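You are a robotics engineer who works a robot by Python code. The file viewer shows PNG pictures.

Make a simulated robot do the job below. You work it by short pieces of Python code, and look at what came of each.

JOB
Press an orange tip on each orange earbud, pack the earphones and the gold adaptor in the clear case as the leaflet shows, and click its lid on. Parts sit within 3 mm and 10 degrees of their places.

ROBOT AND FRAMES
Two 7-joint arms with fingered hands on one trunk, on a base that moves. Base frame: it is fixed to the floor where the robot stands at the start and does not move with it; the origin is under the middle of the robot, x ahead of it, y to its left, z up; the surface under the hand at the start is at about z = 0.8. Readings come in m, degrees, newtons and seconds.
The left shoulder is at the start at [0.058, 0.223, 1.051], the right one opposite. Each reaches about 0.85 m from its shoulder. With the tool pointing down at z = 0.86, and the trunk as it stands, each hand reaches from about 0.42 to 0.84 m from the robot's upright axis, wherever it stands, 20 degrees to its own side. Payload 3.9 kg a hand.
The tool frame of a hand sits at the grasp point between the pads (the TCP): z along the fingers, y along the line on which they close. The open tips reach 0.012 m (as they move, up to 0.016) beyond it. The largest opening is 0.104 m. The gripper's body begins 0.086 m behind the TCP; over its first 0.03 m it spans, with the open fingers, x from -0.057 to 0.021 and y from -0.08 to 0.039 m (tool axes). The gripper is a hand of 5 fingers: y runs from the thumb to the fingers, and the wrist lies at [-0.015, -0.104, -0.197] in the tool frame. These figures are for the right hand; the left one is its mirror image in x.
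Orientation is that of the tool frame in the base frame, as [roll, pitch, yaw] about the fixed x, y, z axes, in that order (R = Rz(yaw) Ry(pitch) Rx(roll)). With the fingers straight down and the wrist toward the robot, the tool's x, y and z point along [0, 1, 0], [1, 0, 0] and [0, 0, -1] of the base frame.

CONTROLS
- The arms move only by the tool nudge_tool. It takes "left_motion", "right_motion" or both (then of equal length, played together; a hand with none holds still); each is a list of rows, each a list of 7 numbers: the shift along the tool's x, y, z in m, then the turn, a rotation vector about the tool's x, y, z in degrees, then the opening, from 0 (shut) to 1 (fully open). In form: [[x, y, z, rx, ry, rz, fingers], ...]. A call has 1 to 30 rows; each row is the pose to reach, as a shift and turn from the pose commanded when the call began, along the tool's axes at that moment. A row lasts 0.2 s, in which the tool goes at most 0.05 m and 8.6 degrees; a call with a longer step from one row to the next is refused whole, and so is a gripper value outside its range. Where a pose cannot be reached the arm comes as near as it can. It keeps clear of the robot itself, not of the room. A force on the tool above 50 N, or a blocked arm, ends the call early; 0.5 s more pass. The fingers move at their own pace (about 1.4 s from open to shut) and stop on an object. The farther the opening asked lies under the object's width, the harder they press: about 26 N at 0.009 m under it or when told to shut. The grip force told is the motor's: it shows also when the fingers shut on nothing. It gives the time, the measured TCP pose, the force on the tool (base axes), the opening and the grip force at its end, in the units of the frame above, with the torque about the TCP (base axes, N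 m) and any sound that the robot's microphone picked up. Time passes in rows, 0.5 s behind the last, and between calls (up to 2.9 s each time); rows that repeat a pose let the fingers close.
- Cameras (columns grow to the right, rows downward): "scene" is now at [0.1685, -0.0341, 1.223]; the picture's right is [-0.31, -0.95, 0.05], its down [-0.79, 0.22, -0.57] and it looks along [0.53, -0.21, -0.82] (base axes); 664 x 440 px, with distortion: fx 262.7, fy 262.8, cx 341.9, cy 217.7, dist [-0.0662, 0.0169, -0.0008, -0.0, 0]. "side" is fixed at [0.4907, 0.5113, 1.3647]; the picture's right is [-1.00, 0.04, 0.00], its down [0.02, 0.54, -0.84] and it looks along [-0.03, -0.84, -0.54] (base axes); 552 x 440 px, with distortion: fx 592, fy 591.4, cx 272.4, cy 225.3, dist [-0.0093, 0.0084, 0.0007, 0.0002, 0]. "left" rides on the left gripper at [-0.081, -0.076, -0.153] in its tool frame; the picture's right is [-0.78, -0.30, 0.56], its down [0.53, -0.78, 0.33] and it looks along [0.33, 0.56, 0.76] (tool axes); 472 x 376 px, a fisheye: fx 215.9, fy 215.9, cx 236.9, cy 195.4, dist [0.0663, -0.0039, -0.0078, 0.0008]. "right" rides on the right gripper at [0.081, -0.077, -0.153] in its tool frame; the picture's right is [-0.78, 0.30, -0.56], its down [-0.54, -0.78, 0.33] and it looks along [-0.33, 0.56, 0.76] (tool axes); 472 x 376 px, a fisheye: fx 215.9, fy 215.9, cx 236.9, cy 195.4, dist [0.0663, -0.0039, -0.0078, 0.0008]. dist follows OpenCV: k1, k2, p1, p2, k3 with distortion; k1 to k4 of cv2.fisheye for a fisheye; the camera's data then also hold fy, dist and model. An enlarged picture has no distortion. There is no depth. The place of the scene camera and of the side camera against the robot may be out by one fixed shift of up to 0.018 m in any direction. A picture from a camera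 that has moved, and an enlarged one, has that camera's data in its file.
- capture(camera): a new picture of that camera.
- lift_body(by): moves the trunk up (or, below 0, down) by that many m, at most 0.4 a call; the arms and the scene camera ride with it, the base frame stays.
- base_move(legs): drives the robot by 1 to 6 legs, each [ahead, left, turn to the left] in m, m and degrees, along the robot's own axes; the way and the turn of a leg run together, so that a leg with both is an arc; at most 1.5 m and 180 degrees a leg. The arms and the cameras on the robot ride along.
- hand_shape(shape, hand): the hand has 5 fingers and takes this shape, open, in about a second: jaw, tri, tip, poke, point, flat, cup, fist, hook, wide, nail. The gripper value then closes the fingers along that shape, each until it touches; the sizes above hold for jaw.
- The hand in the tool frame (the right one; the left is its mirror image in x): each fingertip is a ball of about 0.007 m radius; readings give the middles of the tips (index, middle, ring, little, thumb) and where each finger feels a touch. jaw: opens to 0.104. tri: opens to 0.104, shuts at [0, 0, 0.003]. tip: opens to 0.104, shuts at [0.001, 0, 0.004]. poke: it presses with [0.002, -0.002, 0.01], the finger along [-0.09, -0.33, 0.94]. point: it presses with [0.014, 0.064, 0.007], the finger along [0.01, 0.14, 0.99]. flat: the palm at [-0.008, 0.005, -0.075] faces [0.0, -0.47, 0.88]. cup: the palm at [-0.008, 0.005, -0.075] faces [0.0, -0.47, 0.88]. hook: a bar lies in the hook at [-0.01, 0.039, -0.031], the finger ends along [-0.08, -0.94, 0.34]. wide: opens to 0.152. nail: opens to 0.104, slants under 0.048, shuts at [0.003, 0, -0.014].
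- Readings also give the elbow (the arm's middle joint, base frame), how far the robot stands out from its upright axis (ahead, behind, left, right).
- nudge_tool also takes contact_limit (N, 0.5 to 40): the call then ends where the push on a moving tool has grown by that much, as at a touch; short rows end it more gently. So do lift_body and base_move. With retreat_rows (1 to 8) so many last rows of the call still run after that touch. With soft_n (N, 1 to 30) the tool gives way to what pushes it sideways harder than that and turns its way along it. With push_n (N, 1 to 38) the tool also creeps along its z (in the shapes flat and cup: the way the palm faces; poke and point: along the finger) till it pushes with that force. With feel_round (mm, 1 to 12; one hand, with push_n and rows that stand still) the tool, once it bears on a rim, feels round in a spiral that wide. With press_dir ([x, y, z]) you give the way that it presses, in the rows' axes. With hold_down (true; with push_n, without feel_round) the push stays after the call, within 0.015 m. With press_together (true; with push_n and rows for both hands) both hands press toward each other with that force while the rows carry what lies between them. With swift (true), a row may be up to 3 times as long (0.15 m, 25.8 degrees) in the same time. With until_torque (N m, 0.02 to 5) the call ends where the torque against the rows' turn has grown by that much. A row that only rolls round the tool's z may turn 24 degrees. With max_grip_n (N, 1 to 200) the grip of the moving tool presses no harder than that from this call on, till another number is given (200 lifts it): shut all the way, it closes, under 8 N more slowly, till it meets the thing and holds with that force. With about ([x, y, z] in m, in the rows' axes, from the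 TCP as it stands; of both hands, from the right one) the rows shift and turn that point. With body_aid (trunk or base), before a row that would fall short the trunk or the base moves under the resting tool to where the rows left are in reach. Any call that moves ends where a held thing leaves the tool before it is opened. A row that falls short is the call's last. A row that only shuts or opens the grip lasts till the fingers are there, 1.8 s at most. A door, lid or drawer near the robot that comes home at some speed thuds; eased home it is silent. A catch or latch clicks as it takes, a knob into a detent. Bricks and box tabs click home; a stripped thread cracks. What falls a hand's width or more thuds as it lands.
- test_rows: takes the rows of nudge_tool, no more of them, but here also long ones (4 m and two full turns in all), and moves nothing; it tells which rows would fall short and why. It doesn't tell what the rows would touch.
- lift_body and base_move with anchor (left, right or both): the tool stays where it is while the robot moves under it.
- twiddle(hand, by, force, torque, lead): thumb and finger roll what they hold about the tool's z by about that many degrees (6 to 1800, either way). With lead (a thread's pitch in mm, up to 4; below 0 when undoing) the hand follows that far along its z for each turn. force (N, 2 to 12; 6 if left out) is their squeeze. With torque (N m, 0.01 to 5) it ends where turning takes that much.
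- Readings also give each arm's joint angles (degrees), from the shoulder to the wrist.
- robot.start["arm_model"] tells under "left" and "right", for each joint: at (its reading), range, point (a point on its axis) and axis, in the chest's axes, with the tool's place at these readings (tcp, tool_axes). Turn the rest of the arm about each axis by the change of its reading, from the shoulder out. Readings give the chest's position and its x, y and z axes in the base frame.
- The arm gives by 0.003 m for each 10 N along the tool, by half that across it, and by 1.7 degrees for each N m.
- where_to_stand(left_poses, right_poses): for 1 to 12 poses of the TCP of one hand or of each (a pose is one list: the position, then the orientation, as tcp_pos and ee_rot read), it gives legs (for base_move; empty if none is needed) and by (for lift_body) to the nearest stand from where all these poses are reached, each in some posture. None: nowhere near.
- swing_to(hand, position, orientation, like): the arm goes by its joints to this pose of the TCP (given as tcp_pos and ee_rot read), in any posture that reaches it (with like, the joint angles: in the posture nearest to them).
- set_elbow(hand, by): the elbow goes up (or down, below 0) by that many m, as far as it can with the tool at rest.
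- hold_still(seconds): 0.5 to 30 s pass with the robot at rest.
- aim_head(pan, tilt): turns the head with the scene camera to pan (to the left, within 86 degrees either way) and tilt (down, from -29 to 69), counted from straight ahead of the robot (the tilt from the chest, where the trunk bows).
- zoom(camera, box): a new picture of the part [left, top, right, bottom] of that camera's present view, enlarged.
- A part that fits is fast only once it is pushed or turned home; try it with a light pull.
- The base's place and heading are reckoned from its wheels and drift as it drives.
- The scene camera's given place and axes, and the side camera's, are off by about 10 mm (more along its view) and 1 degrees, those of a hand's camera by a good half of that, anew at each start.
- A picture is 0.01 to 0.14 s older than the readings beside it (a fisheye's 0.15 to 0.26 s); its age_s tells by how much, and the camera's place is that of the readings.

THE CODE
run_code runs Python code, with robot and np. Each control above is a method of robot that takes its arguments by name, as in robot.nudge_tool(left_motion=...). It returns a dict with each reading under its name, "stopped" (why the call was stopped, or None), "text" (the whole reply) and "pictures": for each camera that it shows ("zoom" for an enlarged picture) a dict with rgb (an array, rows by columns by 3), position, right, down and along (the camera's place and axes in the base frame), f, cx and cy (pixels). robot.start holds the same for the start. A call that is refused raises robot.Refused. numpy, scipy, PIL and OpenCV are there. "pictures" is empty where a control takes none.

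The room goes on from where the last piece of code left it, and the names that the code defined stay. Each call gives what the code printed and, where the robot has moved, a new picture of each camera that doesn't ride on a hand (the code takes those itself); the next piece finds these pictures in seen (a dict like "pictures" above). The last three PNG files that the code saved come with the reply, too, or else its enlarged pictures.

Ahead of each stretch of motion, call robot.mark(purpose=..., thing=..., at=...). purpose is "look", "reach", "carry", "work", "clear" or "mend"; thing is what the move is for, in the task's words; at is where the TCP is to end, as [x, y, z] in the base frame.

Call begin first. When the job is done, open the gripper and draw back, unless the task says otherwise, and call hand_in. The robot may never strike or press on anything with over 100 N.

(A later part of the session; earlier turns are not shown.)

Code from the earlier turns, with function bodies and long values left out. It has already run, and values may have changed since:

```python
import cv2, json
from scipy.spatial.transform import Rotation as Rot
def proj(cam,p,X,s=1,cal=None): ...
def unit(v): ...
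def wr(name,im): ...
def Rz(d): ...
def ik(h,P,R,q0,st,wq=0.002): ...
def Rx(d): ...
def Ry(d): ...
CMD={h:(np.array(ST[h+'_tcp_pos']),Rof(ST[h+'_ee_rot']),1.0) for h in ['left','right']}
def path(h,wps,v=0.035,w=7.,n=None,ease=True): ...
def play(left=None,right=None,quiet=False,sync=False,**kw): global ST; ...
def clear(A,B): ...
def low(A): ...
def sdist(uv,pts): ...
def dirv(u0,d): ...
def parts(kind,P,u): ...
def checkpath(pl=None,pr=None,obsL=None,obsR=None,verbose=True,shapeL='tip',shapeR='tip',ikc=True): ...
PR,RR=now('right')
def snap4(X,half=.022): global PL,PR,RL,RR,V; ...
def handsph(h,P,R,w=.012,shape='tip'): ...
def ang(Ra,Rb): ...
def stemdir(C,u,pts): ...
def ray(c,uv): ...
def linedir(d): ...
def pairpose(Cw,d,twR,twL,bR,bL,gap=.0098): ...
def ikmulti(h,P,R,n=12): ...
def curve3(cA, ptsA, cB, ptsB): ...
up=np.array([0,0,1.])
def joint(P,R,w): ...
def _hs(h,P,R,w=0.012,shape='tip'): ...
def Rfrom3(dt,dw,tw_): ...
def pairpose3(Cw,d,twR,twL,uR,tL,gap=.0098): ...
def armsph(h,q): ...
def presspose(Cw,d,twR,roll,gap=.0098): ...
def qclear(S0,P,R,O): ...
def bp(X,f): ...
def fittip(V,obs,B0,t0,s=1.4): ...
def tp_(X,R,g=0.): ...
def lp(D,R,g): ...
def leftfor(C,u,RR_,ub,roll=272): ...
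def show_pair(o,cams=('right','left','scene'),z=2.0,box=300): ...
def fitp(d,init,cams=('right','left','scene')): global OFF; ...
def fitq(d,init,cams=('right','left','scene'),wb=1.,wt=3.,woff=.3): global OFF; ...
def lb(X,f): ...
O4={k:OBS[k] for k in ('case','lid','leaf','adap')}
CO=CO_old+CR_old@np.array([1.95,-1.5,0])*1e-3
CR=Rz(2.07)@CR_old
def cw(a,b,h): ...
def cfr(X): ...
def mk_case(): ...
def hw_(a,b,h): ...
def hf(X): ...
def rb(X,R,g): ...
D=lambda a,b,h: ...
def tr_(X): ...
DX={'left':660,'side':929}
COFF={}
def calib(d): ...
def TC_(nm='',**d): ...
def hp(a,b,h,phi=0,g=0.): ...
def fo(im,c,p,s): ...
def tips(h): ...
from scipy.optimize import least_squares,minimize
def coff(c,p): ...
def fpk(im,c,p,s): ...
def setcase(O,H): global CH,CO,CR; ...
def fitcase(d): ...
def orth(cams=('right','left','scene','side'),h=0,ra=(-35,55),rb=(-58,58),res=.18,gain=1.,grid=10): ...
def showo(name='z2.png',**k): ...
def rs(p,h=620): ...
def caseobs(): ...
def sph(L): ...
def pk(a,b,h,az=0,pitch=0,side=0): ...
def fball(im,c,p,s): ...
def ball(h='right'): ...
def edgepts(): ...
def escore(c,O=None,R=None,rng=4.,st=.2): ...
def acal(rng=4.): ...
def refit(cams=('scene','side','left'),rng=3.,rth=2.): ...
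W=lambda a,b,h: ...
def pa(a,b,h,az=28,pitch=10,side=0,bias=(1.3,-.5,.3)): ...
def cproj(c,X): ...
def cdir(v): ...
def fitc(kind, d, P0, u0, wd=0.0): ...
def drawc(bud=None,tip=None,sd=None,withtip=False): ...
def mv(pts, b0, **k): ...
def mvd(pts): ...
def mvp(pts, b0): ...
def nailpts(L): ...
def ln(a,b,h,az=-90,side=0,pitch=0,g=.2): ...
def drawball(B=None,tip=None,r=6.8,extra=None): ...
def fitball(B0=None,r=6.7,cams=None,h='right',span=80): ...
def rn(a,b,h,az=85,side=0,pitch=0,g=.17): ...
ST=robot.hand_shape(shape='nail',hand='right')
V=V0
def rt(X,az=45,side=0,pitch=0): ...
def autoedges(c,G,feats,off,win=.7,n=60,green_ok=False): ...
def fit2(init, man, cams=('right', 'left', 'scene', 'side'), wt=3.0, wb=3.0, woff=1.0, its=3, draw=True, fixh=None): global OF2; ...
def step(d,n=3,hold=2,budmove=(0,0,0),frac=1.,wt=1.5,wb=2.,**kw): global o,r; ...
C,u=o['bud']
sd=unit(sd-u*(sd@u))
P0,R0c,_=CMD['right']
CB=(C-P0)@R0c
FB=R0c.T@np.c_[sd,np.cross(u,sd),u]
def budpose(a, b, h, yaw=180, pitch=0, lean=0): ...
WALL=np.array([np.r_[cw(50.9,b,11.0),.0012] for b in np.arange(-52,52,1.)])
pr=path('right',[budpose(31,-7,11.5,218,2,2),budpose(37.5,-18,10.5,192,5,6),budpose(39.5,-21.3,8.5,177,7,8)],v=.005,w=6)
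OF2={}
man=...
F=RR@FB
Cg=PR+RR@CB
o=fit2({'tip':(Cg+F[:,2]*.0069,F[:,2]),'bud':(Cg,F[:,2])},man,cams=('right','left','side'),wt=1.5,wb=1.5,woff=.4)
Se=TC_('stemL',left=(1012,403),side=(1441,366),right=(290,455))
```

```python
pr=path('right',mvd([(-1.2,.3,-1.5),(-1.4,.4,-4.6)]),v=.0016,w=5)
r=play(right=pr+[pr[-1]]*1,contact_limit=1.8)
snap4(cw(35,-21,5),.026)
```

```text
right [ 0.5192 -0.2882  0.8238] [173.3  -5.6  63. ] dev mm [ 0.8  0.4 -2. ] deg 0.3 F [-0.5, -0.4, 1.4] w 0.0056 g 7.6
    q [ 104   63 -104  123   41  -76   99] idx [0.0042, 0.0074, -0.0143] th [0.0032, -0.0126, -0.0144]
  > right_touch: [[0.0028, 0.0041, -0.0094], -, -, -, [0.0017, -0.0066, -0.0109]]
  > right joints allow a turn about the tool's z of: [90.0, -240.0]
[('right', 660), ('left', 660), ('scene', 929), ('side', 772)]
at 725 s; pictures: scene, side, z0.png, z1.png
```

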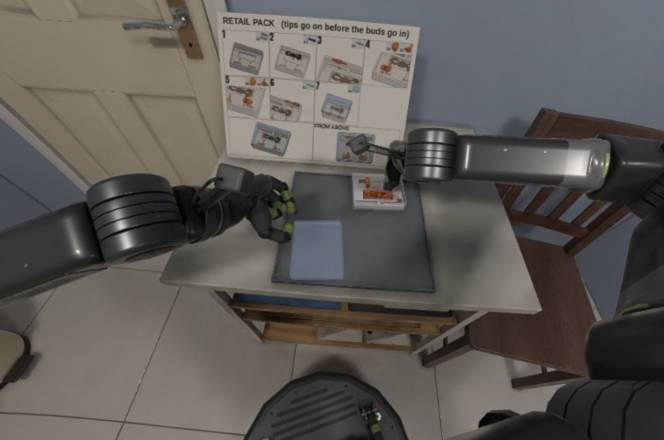

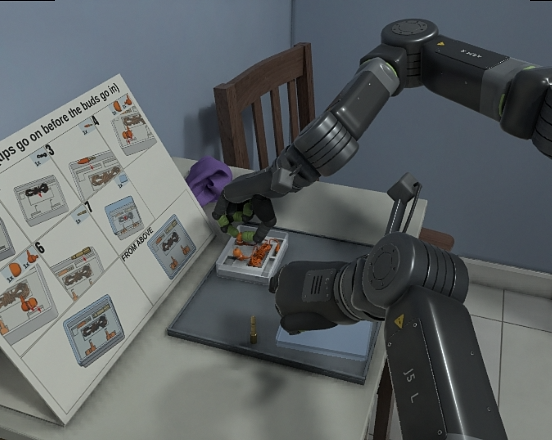

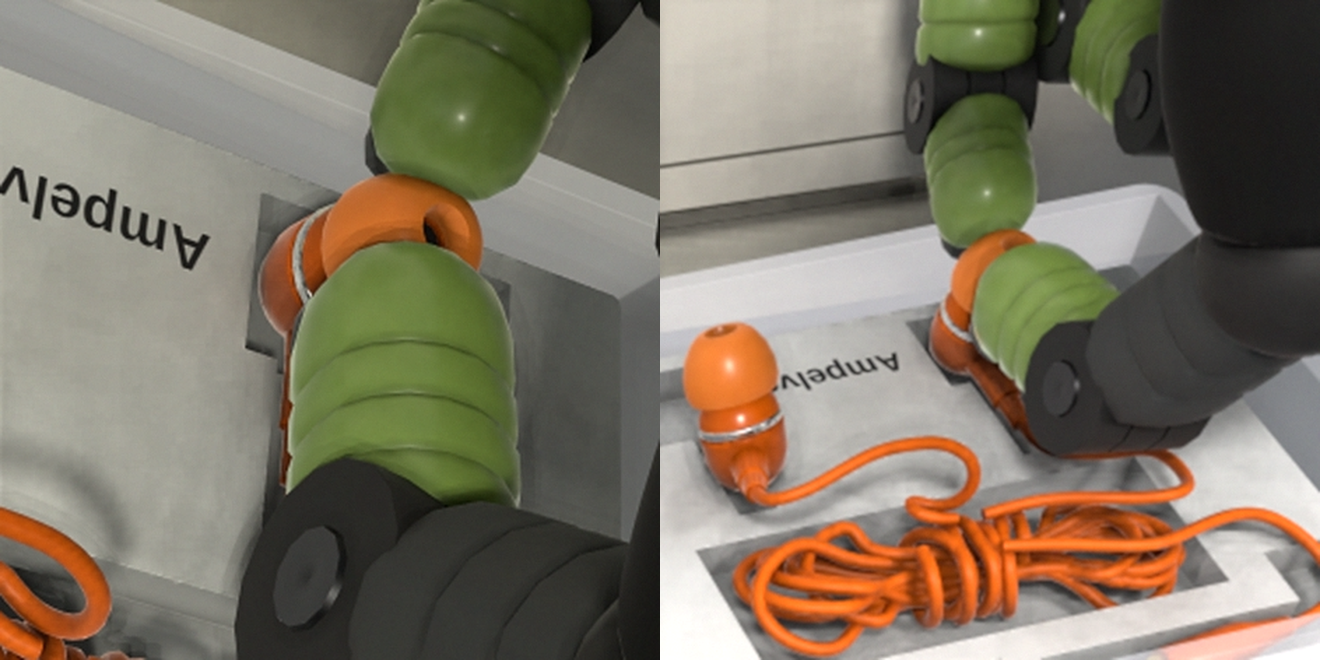

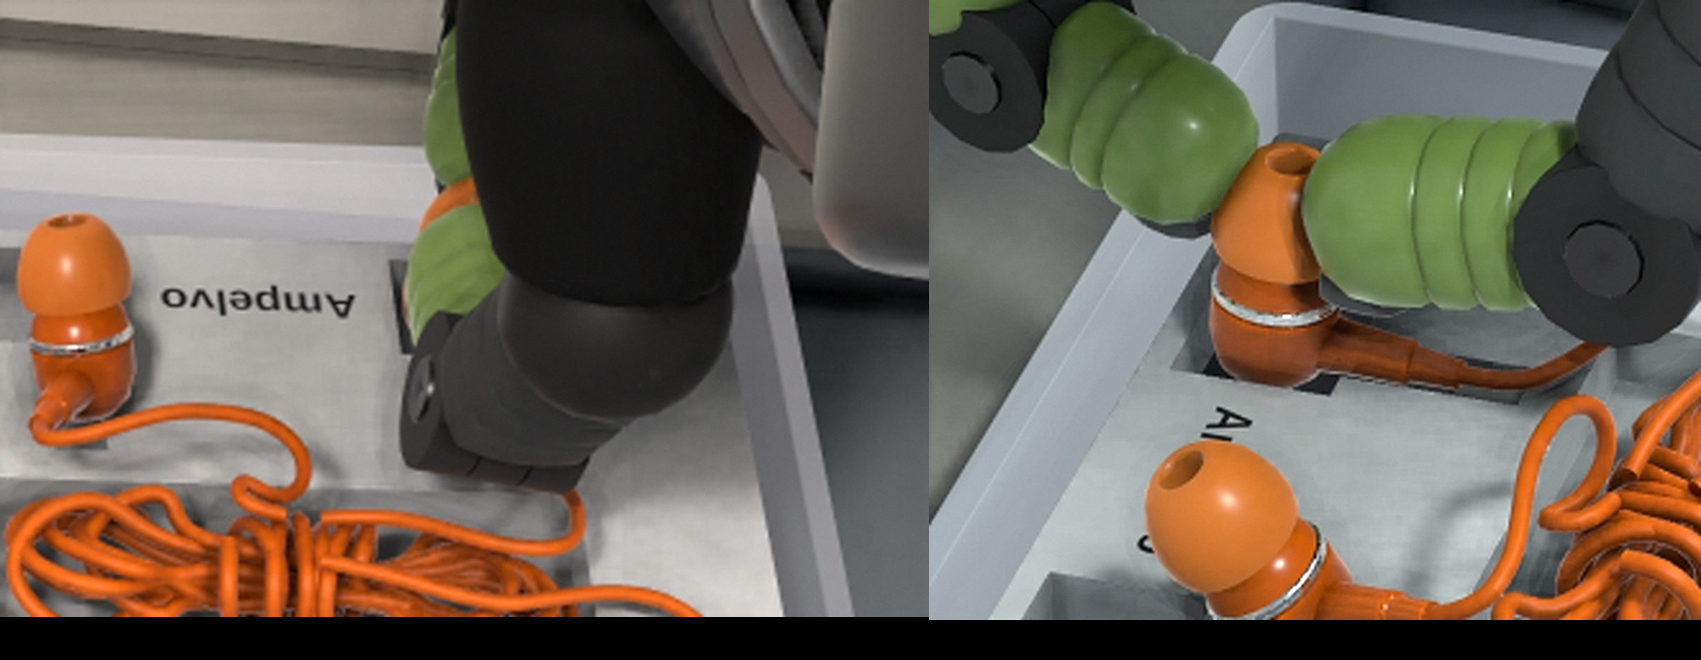

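```python
P0,R0c,_=CMD['right'];P1=P0+up*.0012
robot.mark(purpose='clear',thing='left earbud',at=(P0+up*.035).tolist())
r=play(right=[(P1,R0c,0.),(P1,R0c,.1),(P1,R0c,.17),(P1,R0c,.2),(P1,R0c,.2),(P1+up*.004,R0c,.2),(P1+up*.010,R0c,.2),(P1+up*.016,R0c,.2)])
snap4(cw(35,-21,5),.03)
```

```text
right [ 0.5171 -0.288   0.8431] [173.3  -5.6  63. ] dev mm [-1.3  0.6  0.1] deg 0.3 F [0.1, 0.8, 0.0] w 0.0209 g 0.1
    q [ 106   64 -103  124   44  -78   97] idx [0.002, 0.0183, -0.0127] th [0.0027, -0.0191, -0.015]
  > right joints allow a turn about the tool's z of: [90.0, -240.0]
[('right', 660), ('left', 660), ('scene', 929), ('side', 772)]
at 728 s; pictures: scene, side, z0.png, z1.png
```

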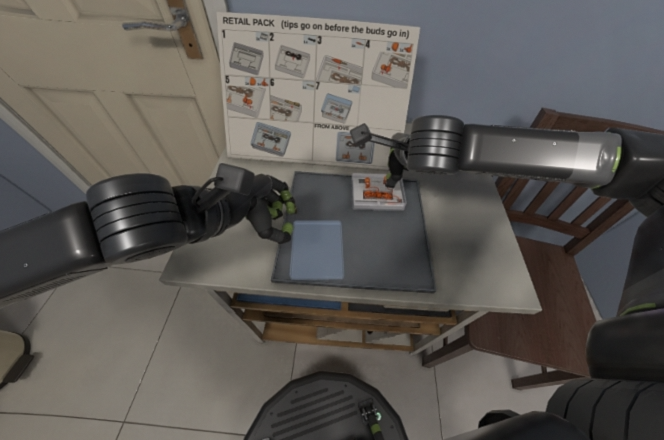

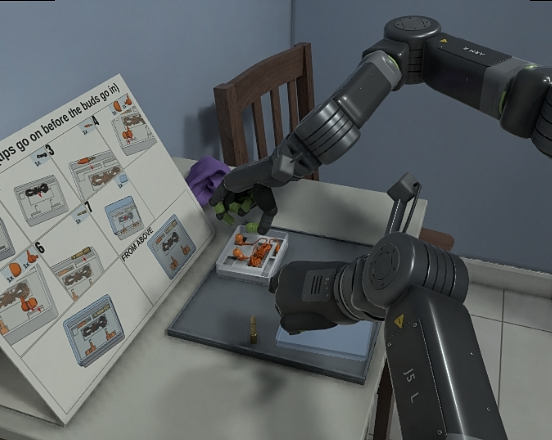

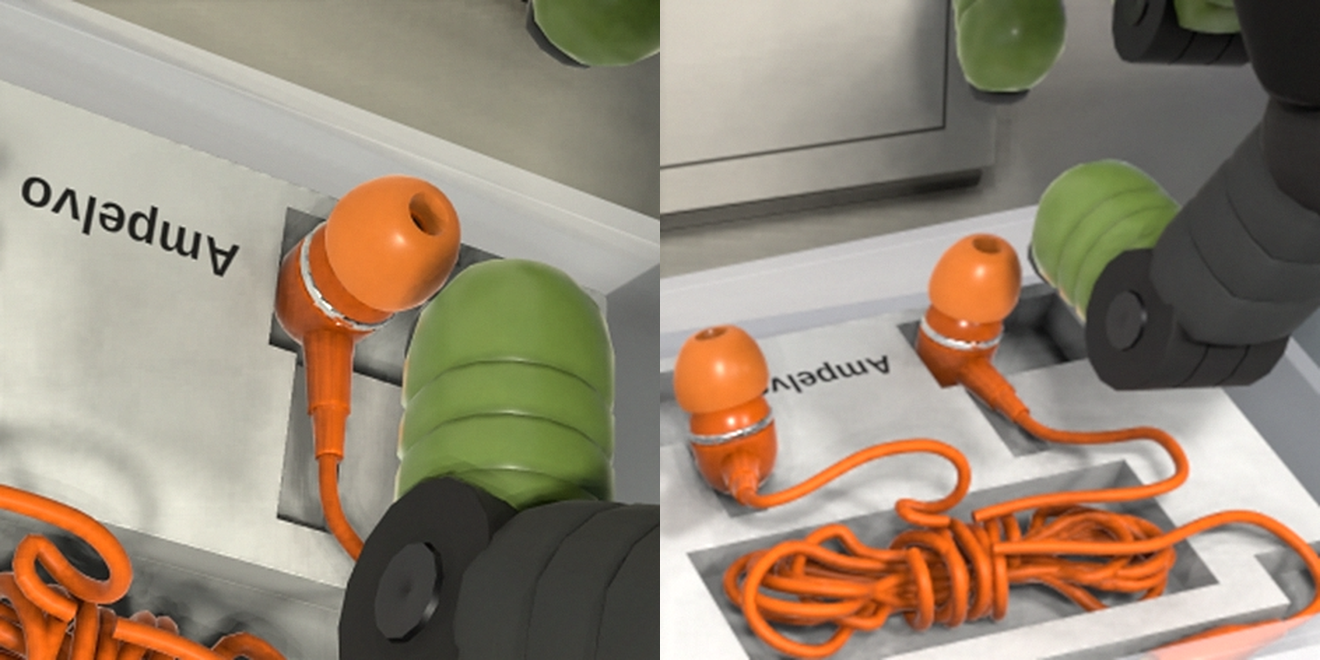

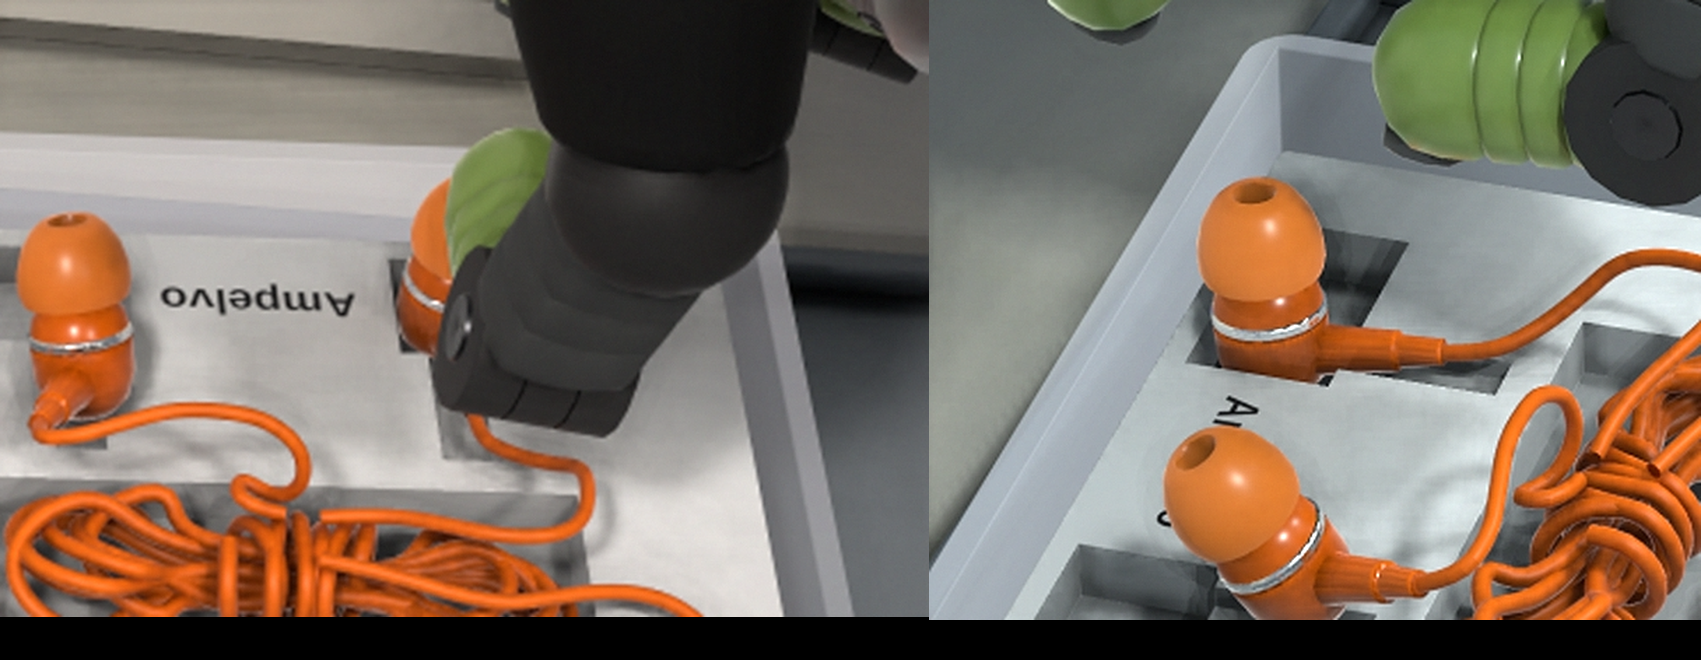

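```python
acal(3.)
TC_('hole',right=(426,213),left=(987,246),side=(1255,191))
TC_('body',right=(327,290),left=(958,345),side=(1268,335))
TC_('stemL',right=(329,456),left=(1024,414),side=(1445,349))
e=pk(38.5,-8,34,5,18)
pr=path('right',[(e[0],e[1],.2)],v=.01,w=6)
S=handsph('right',e[0],e[1],.022,'nail');print({k:clear(S,o_)[0] for k,o_ in O4.items()},low(S))
S=handsph('right',e[0],e[1],.022,'poke');print({k:clear(S,o_)[0] for k,o_ in O4.items()},low(S))
robot.mark(purpose='reach',thing='left earbud, to lay it over in its pocket',at=pk(38.5,-9,20,5,18)[0].tolist())
r=play(right=pr)
ST=robot.hand_shape(shape='poke',hand='right');CMD['right']=(e[0],e[1],1.)
pr=path('right',[pk(38.5,-6,26,5,18),pk(38.5,-8.5,20.5,5,18)],v=.005,w=6)
r=play(right=pr+[pr[-1]]*1,max_grip_n=200)
snap4(cw(38,-17,10),.026);acal(3.);Bs=fitball(ball()+np.array([1.5,-.5,-.5]),cams=('right','left','side'));drawball(Bs,r=6.6)
```

```text
offsets right [ 0.8 -0.2] (11) | left [0.2 0.8] (52) | scene [-0.8  0. ] (18) | side [0.6 0. ] (19)
hole [ 42.  -22.3  16.2] [-0.1  0.   0.1 -0.  -0.1 -0. ]
body [ 40.3 -21.5   0.4] [ 0.5 -0.3 -0.5  0.2  0.5  0. ]
stemL [ 23.3 -22.7   1.4] [ 0.1  0.  -0.2  0.2 -0.  -0.2]
{'case': np.float64(30.6), 'lid': np.float64(110.2), 'leaf': np.float64(52.4), 'adap': np.float64(152.9)} 47.4
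{'case': np.float64(17.5), 'lid': np.float64(118.1), 'leaf': np.float64(55.3), 'adap': np.float64(152.9)} 38.8
right [ 0.5197 -0.2747  0.8539] [162.3  -0.1  77.6] dev mm [-0.6  0.7 -3.1] deg 0.3 F [0.0, 0.4, 0.0] w 0.0209 g 0.1
    q [ 104   66 -105  129   29  -74   90] idx [0.002, 0.0183, -0.0127] th [0.0027, -0.0191, -0.015]
  > right joints allow a turn about the tool's z of: [90.0, -240.0]
right [ 0.521  -0.2757  0.842 ] [162.4  -0.1  77.5] dev mm [ 0.9  0.2 -1.5] deg 0.4 F [-1.3, -0.3, -0.3] w 0.0 g 0.0
    q [ 103   66 -105  129   27  -73   91] idx [0.0018, 0.0015, 0.0031] th [0.0059, -0.0029, -0.0405]
  > right joints allow a turn about the tool's z of: [90.0, -240.0]
[('right', 660), ('left', 660), ('scene', 929), ('side', 772)]
offsets right [0.6 1.2] (6) | left [0.6 0.6] (32) | scene [-1.2  0.2] (15) | side [0.8 0. ] (10)
ball seen [42.1 -9.6 19.1] r 6.7 kin [38.  -9.6 19.6] n {'right': 15, 'left': 14, 'side': 5} rms 0.07
[('right', 660), ('left', 660), ('scene', 929), ('side', 772)]
at 732 s; pictures: scene, side, z0.png, z1.png
```

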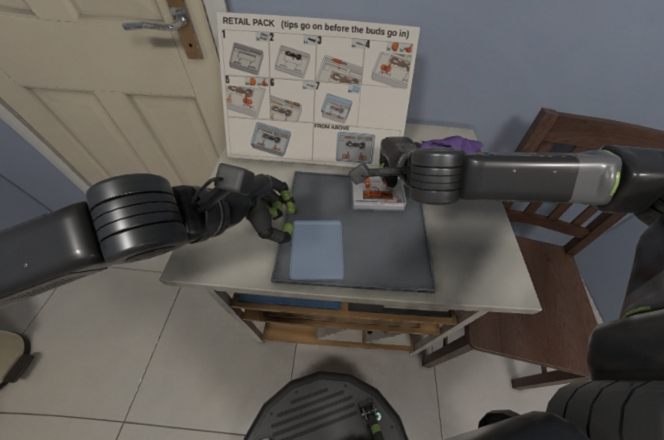

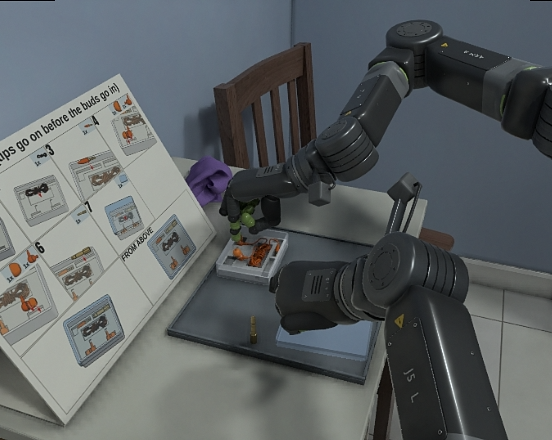

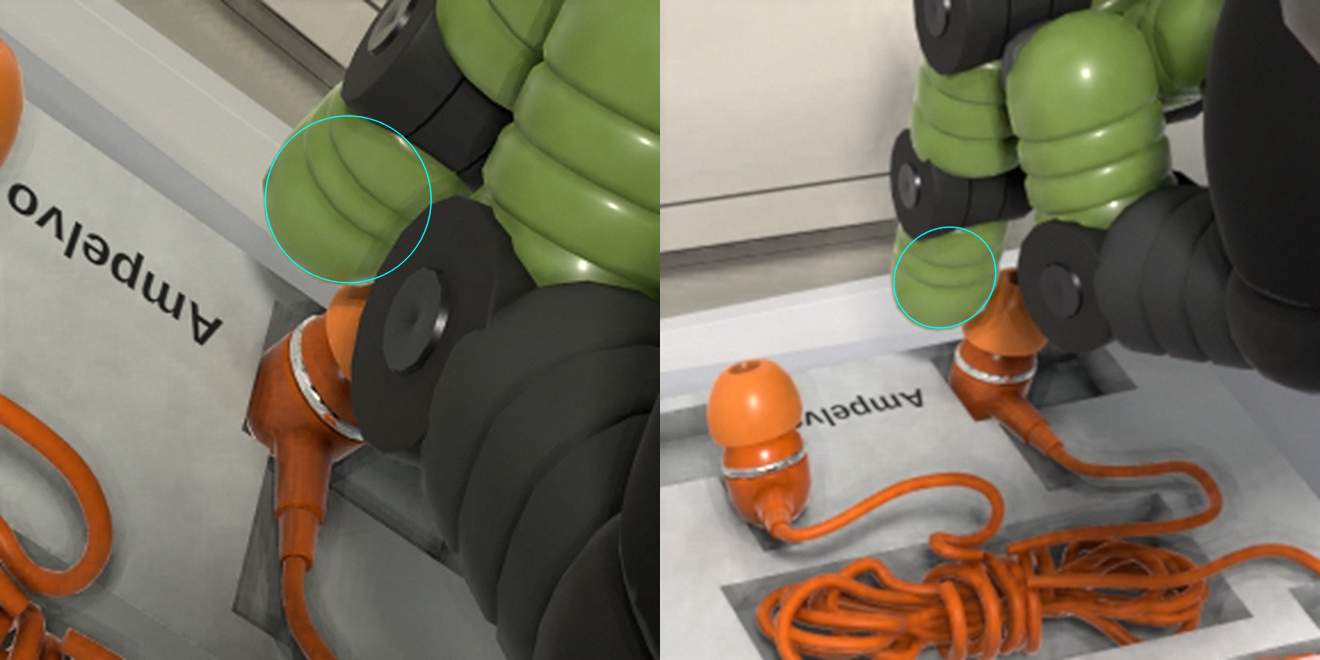

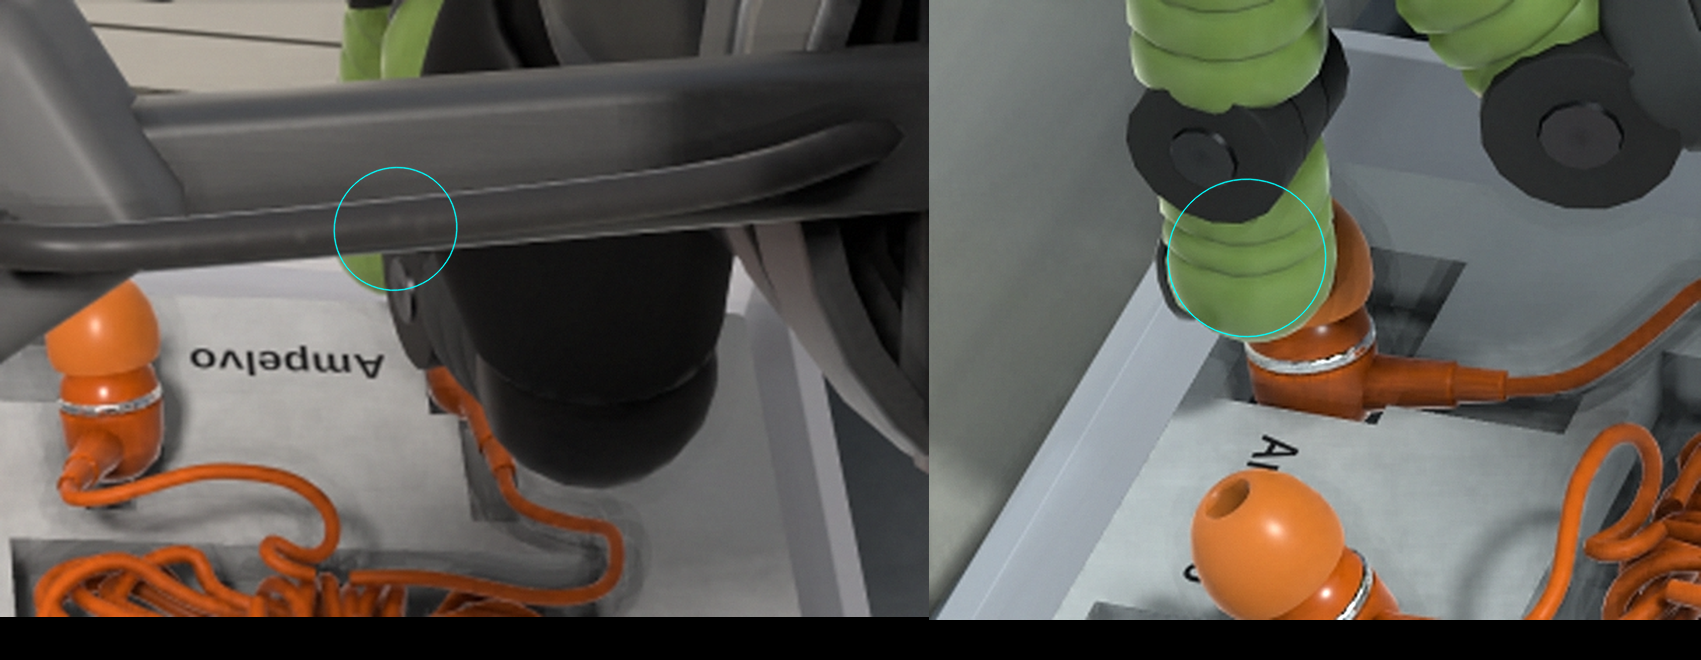

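```python
b0=np.array([42.1,-9.6,19.1])
pr=path('right',mv([(41.8,-12.5,19.4),(41.4,-20.5,20.0),(40.9,-27.5,17.6),(40.5,-31,15.0)],b0),v=.003,w=5)
robot.mark(purpose='work',thing='left earbud, laid over in its pocket',at=pr[-1][0].tolist())
r=play(right=pr+[pr[-1]]*1,contact_limit=1.8)
snap4(cw(38,-27,5),.026);Bs=fitball(np.array([40.5,-30.5,15]),cams=('right','left','side'));drawball(Bs,r=6.6)
```

```text
right [ 0.5129 -0.2959  0.8392] [162.5  -0.2  77.5] dev mm [ 0.7 -0.1 -0.2] deg 0.6 F [0.5, 0.6, -0.1] w 0.0 g 0.1
    q [ 102   70 -105  130   26  -70   89] idx [0.0018, 0.0015, 0.0031] th [0.0059, -0.0029, -0.0405]
  > right joints allow a turn about the tool's z of: [90.0, -50.0]
[('right', 660), ('left', 660), ('scene', 929), ('side', 772)]
ball seen [ 39.5 -29.6  15.5] r 6.7 kin [ 38.3 -28.8  16. ] n {'right': 3, 'left': 10, 'side': 5} rms 0.37
[('right', 660), ('left', 660), ('scene', 929), ('side', 772)]
at 734 s; pictures: scene, side, z0.png, z1.png
```

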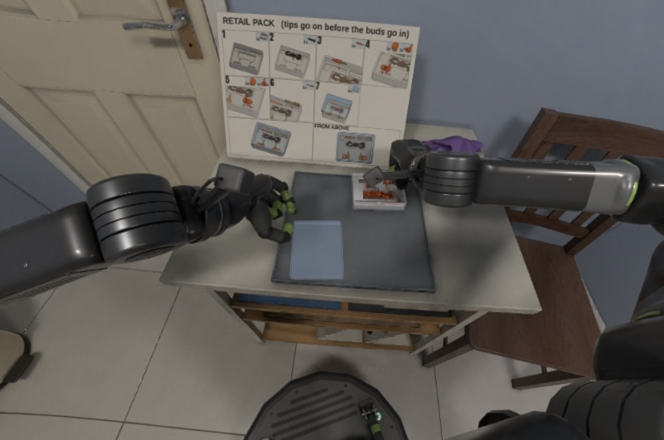

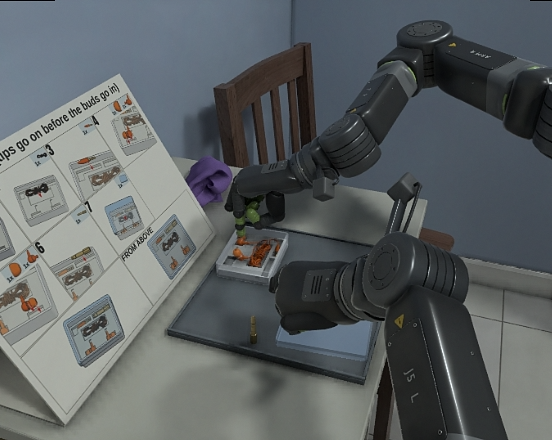

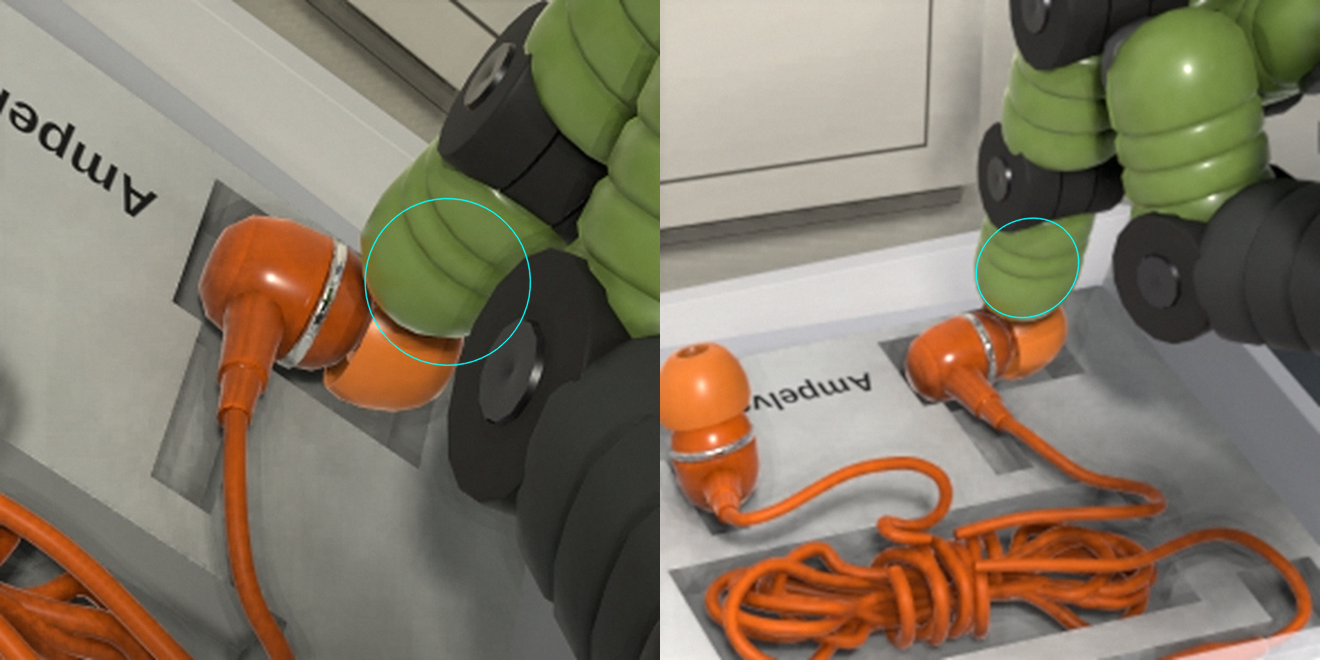

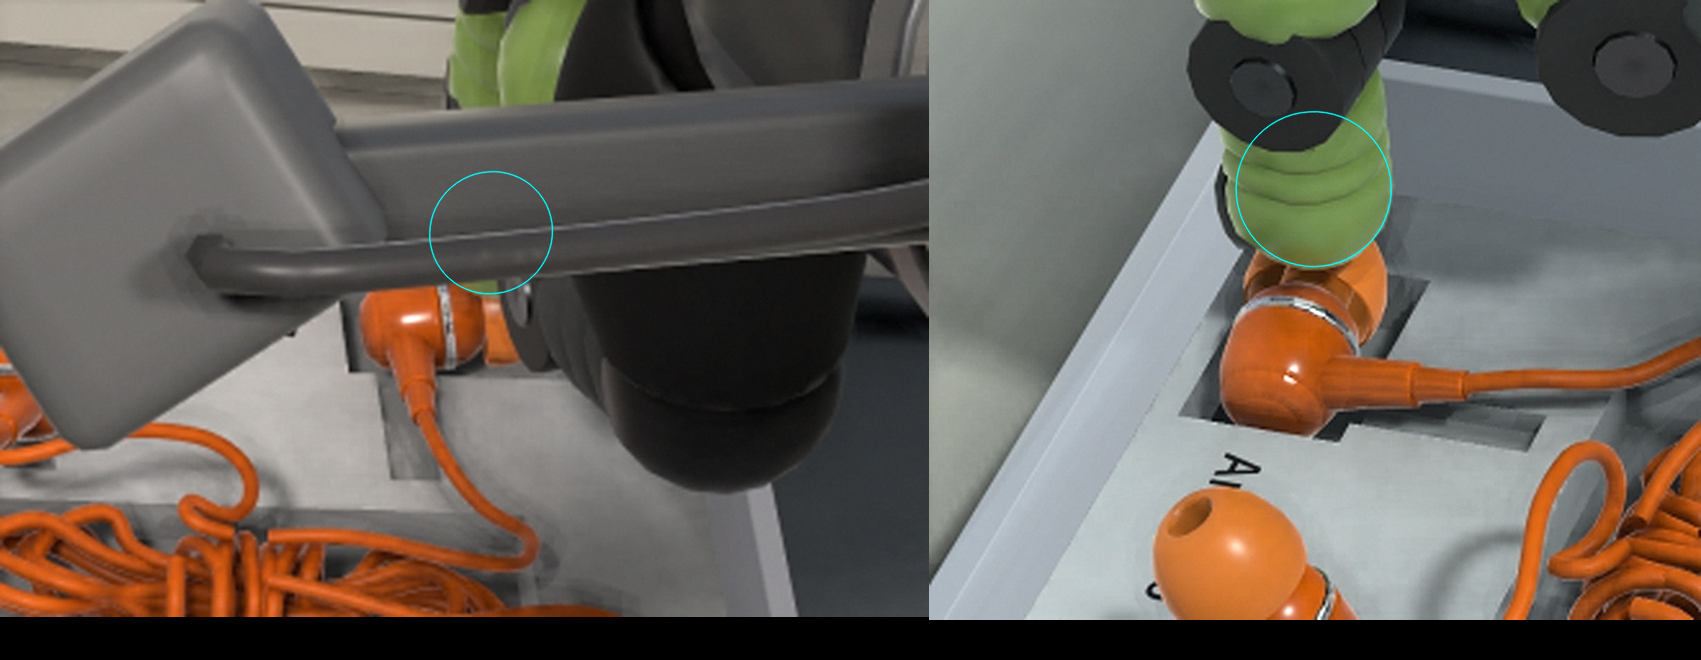

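```python
def fitbud(C0,u0,man,cams=('right','left','scene','side'),wb=6.,woff=.5,its=3,draw=True,stem=None):
    # bud with its tip on as one rigid thing; C0,u0 in the case frame
    global OFB
    C0=cw(*C0);u0=cdir(u0);o0=np.array([COFF[c] for c in cams],float);sc={c:V[c]['f']/np.linalg.norm(CO-V[c]['position'])*1e-3 for c in cams}
    def geo(x):
        C=C0+x[:3]*1e-3;u=dirv(u0,x[3:5]*.02);B=C+u*.0070
        G={f:C+(np.array(v).reshape(-1,3)-C)*.985 for f,v in parts('bud',C,u).items()};G.update({f:B+(np.array(v).reshape(-1,3)-B)*.993 for f,v in parts('tip',B,u).items()})
        return C,u,G,x[5:].reshape(-1,2)+o0
    M={c:{f:(np.array(v,float)-[DX.get(c,0),0])/1.4 for f,v in d.items()} for c,d in man.items()};x=np.zeros(5+2*len(cams))
    for it in range(its+1):
        C,u,G,off=geo(x);A={}
        if it>0 or not man:
            for ci,c in enumerate(cams): A[c]=autoedges(c,G,['sil','body'],off[ci],win=.9 if it<2 else .5)
        def res(x):
            C,u,G,off=geo(x);e=[]
            for ci,c in enumerate(cams):
                for D,w in ((M.get(c,{}),.2),(A.get(c,{}),.22)):
                    for f,pts in D.items():
                        uv=proj(c,V[c],G[f])+off[ci]*sc[c];e+=list((uv[0]-pts.ravel())/sc[c]/w) if f in('hole','end') else list(sdist(uv,pts)/sc[c]/w)
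            return np.r_[e,x[5:]/np.repeat([woff*(3 if c=='right' else .3) for c in cams],2),x[3:5]/wb,x[:3]/5]
        sol=least_squares(res,x,loss='cauchy' if A else 'soft_l1');x=sol.x
    C,u,G,off=geo(x);OFB={c:off[i] for i,c in enumerate(cams)};uc=u@CR
    print('n',{c:sum(len(v) for v in d.values()) for c,d in A.items()},'med %.2f'%np.median(abs(sol.fun)),'off',off.round(1).tolist())
    print('bud',cfr(C),'axis',uc.round(3),'elev %.1f yaw %.1f'%(np.degrees(np.arcsin(uc[2])),np.degrees(np.arctan2(uc[0],abs(uc[1])))),'dome centre',cfr(C+u*.0097))
    if stem:
        keep=dict(COFF);COFF.update(OFB);Se=TC_('stem end',**stem);COFF.update(keep);s=Se-C;s=unit(s-u*(s@u))@CR
        sg=np.sign(uc[1]);Rn=np.c_[[-1,0,0],[0,sg,0]];Rn=np.c_[Rn,np.cross(Rn[:,0],Rn[:,1])];Ra=np.c_[s,uc,np.cross(s,uc)]
        print('stem dir',s.round(3),'elev %.1f'%np.degrees(np.arcsin(s[2])),'total angle off %.1f'%np.degrees(Rot.from_matrix(Ra@Rn.T).magnitude()))
    if draw:
        ims=[]
        for c in cams:
            p=V[c];z=2.2/(sc[c]/6);cx,cy=proj(c,p,(C+u*.004)[None])[0]+OFB[c]*sc[c];W_,H_=420,420
            Mx=np.array([[z,0,W_/2-cx*z],[0,z,H_/2-cy*z]]);im=cv2.warpAffine(p['rgb'],Mx,(W_,H_),flags=cv2.INTER_CUBIC);f2=lambda uv:np.round((uv*z+Mx[:,2])*8).astype(np.int32)
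            for f,col in (('sil',(0,255,255)),('body',(255,255,0)),('ring',(0,255,0))): cv2.polylines(im,[f2(cv2.convexHull((proj(c,p,G[f])+OFB[c]*sc[c]).astype(np.float32))[:,0])],True,col,1,cv2.LINE_AA,3)
            for f,pts in A.get(c,{}).items():
                for q in f2(pts): cv2.circle(im,(int(q[0]),int(q[1])),12,(255,0,255),-1,cv2.LINE_AA,3)
            ims.append(im)
        wr('z2.png',np.hstack(ims))
    return C,u
COFF.update(left=np.array([0,.8]),side=np.array([.3,.1]),scene=np.array([-1.,0]),right=np.array([.6,0.]))
bL=fitbud((40.3,-23.5,0),(0,-.97,.25),{'right':{'ring':[(341,250),(333,290),(315,330),(290,360)],'body':[(198,290),(215,238),(250,215),(300,222)],'sil':[(325,382),(370,410),(420,402),(455,365)]},
'left':{'ring':[(972,318),(988,345),(993,375)],'body':[(905,368),(915,340),(950,318),(920,395)],'sil':[(1066,330),(1058,358),(1025,378)]},
'side':{'ring':[(1255,305),(1290,300),(1330,315),(1352,340)],'body':[(1219,380),(1230,335),(1240,415)],'sil':[(1388,285),(1380,258),(1380,325)]},
'scene':{'ring':[(445,295),(449,330),(450,362)],'body':[(360,320),(375,295),(375,358)]}},stem=dict(right=(234,422),left=(1002,425),side=(1468,385),scene=(424,416)))
```

```text
n {'right': 58, 'left': 57, 'scene': 29, 'side': 50} med 0.45 off [[-0.4, -1.7], [0.0, 0.7], [-1.7, 0.1], [1.6, -0.6]]
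bud [ 41.6 -25.8  -0.7] axis [ 0.036 -0.985  0.171] elev 9.9 yaw 2.1 dome centre [ 42.  -35.4   1. ]
stem end [ 25.2 -24.    0.9] [-0.2 -0.2  0.3 -0.1 -0.1 -0.  -0.   0.1]
stem dir [-0.993 -0.015  0.12 ] elev 6.9 total angle off 12.2
at 734 s; pictures: z2.png
```

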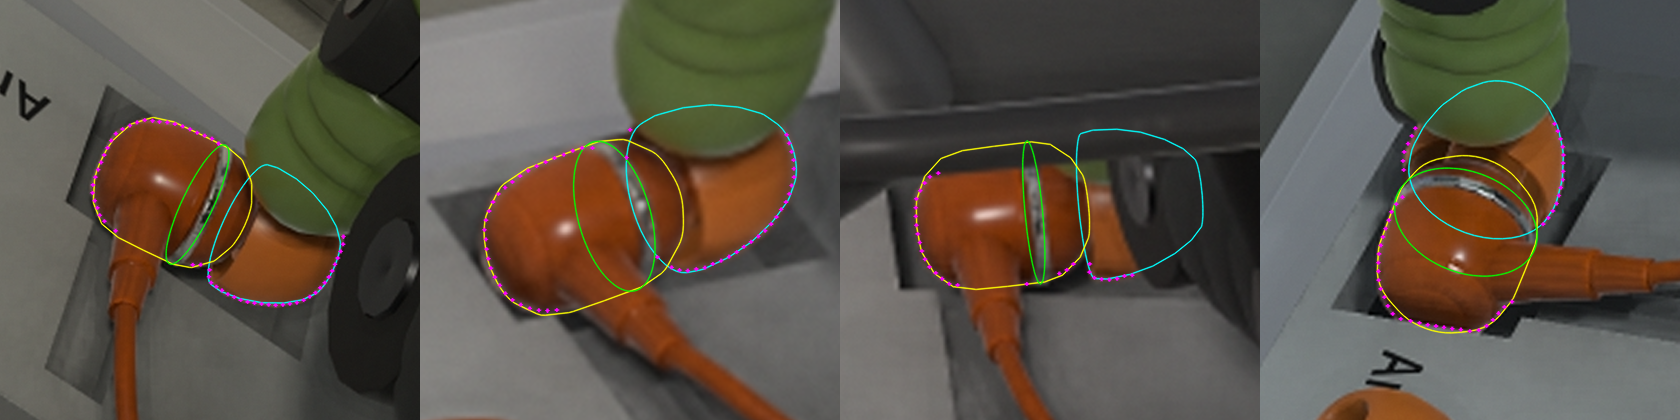

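```python
V0=V;snap4(cw(20,-10,0),.05);refit();V=V0
man={'right':{'ring':[(341,250),(333,290),(315,330),(290,360)],'body':[(198,290),(215,238),(250,215),(300,222)],'sil':[(325,382),(370,410),(420,402),(455,365)]},
'left':{'ring':[(972,318),(988,345),(993,375)],'body':[(905,368),(915,340),(950,318),(920,395)],'sil':[(1066,330),(1058,358),(1025,378)]},
'side':{'ring':[(1255,305),(1290,300),(1330,315),(1352,340)],'body':[(1219,380),(1230,335),(1240,415)],'sil':[(1388,285),(1380,258),(1380,325)]},
'scene':{'ring':[(445,295),(449,330),(450,362)],'body':[(360,320),(375,295),(375,358)]}}
bL=fitbud((40.3,-24.5,0),(0,-.98,.18),man,woff=.08,stem=dict(right=(234,422),left=(1002,425),side=(1468,385),scene=(424,416)))
Bs=fitball(np.array([40.,-30,15.3]),cams=('right','left','side'))
snap4(cw(36,-27,2),.018)
```

```text
[('right', 660), ('left', 660), ('scene', 929), ('side', 772)]
case moved [-0.32 -0.08  0.22] score 264 CH -17.2
offsets right [ 0.2 -1.8] (64) | left [0.  0.6] (77) | scene [-1.  0.] (86) | side [0.2 0. ] (80)
n {'right': 59, 'left': 57, 'scene': 29, 'side': 48} med 0.47 off [[-0.0, -1.6], [-0.0, 0.6], [-1.0, -0.0], [0.5, -0.0]]
bud [ 40.2 -24.7   0.8] axis [ 0.04  -0.985  0.167] elev 9.6 yaw 2.4 dome centre [ 40.6 -34.2   2.4]
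stem end [ 23.8 -22.7   2.6] [-0.2 -0.2  0.4 -0.2 -0.1  0.2 -0.   0.1]
stem dir [-0.991 -0.018  0.133] elev 7.6 total angle off 12.5
ball seen [ 39.4 -30.3  15.4] r 6.7 kin [ 38.5 -28.9  16. ] n {'right': 5, 'left': 10, 'side': 5} rms 0.16
[('right', 660), ('left', 660), ('scene', 929), ('side', 772)]
at 734 s; pictures: z2.png, z0.png, z1.png
```

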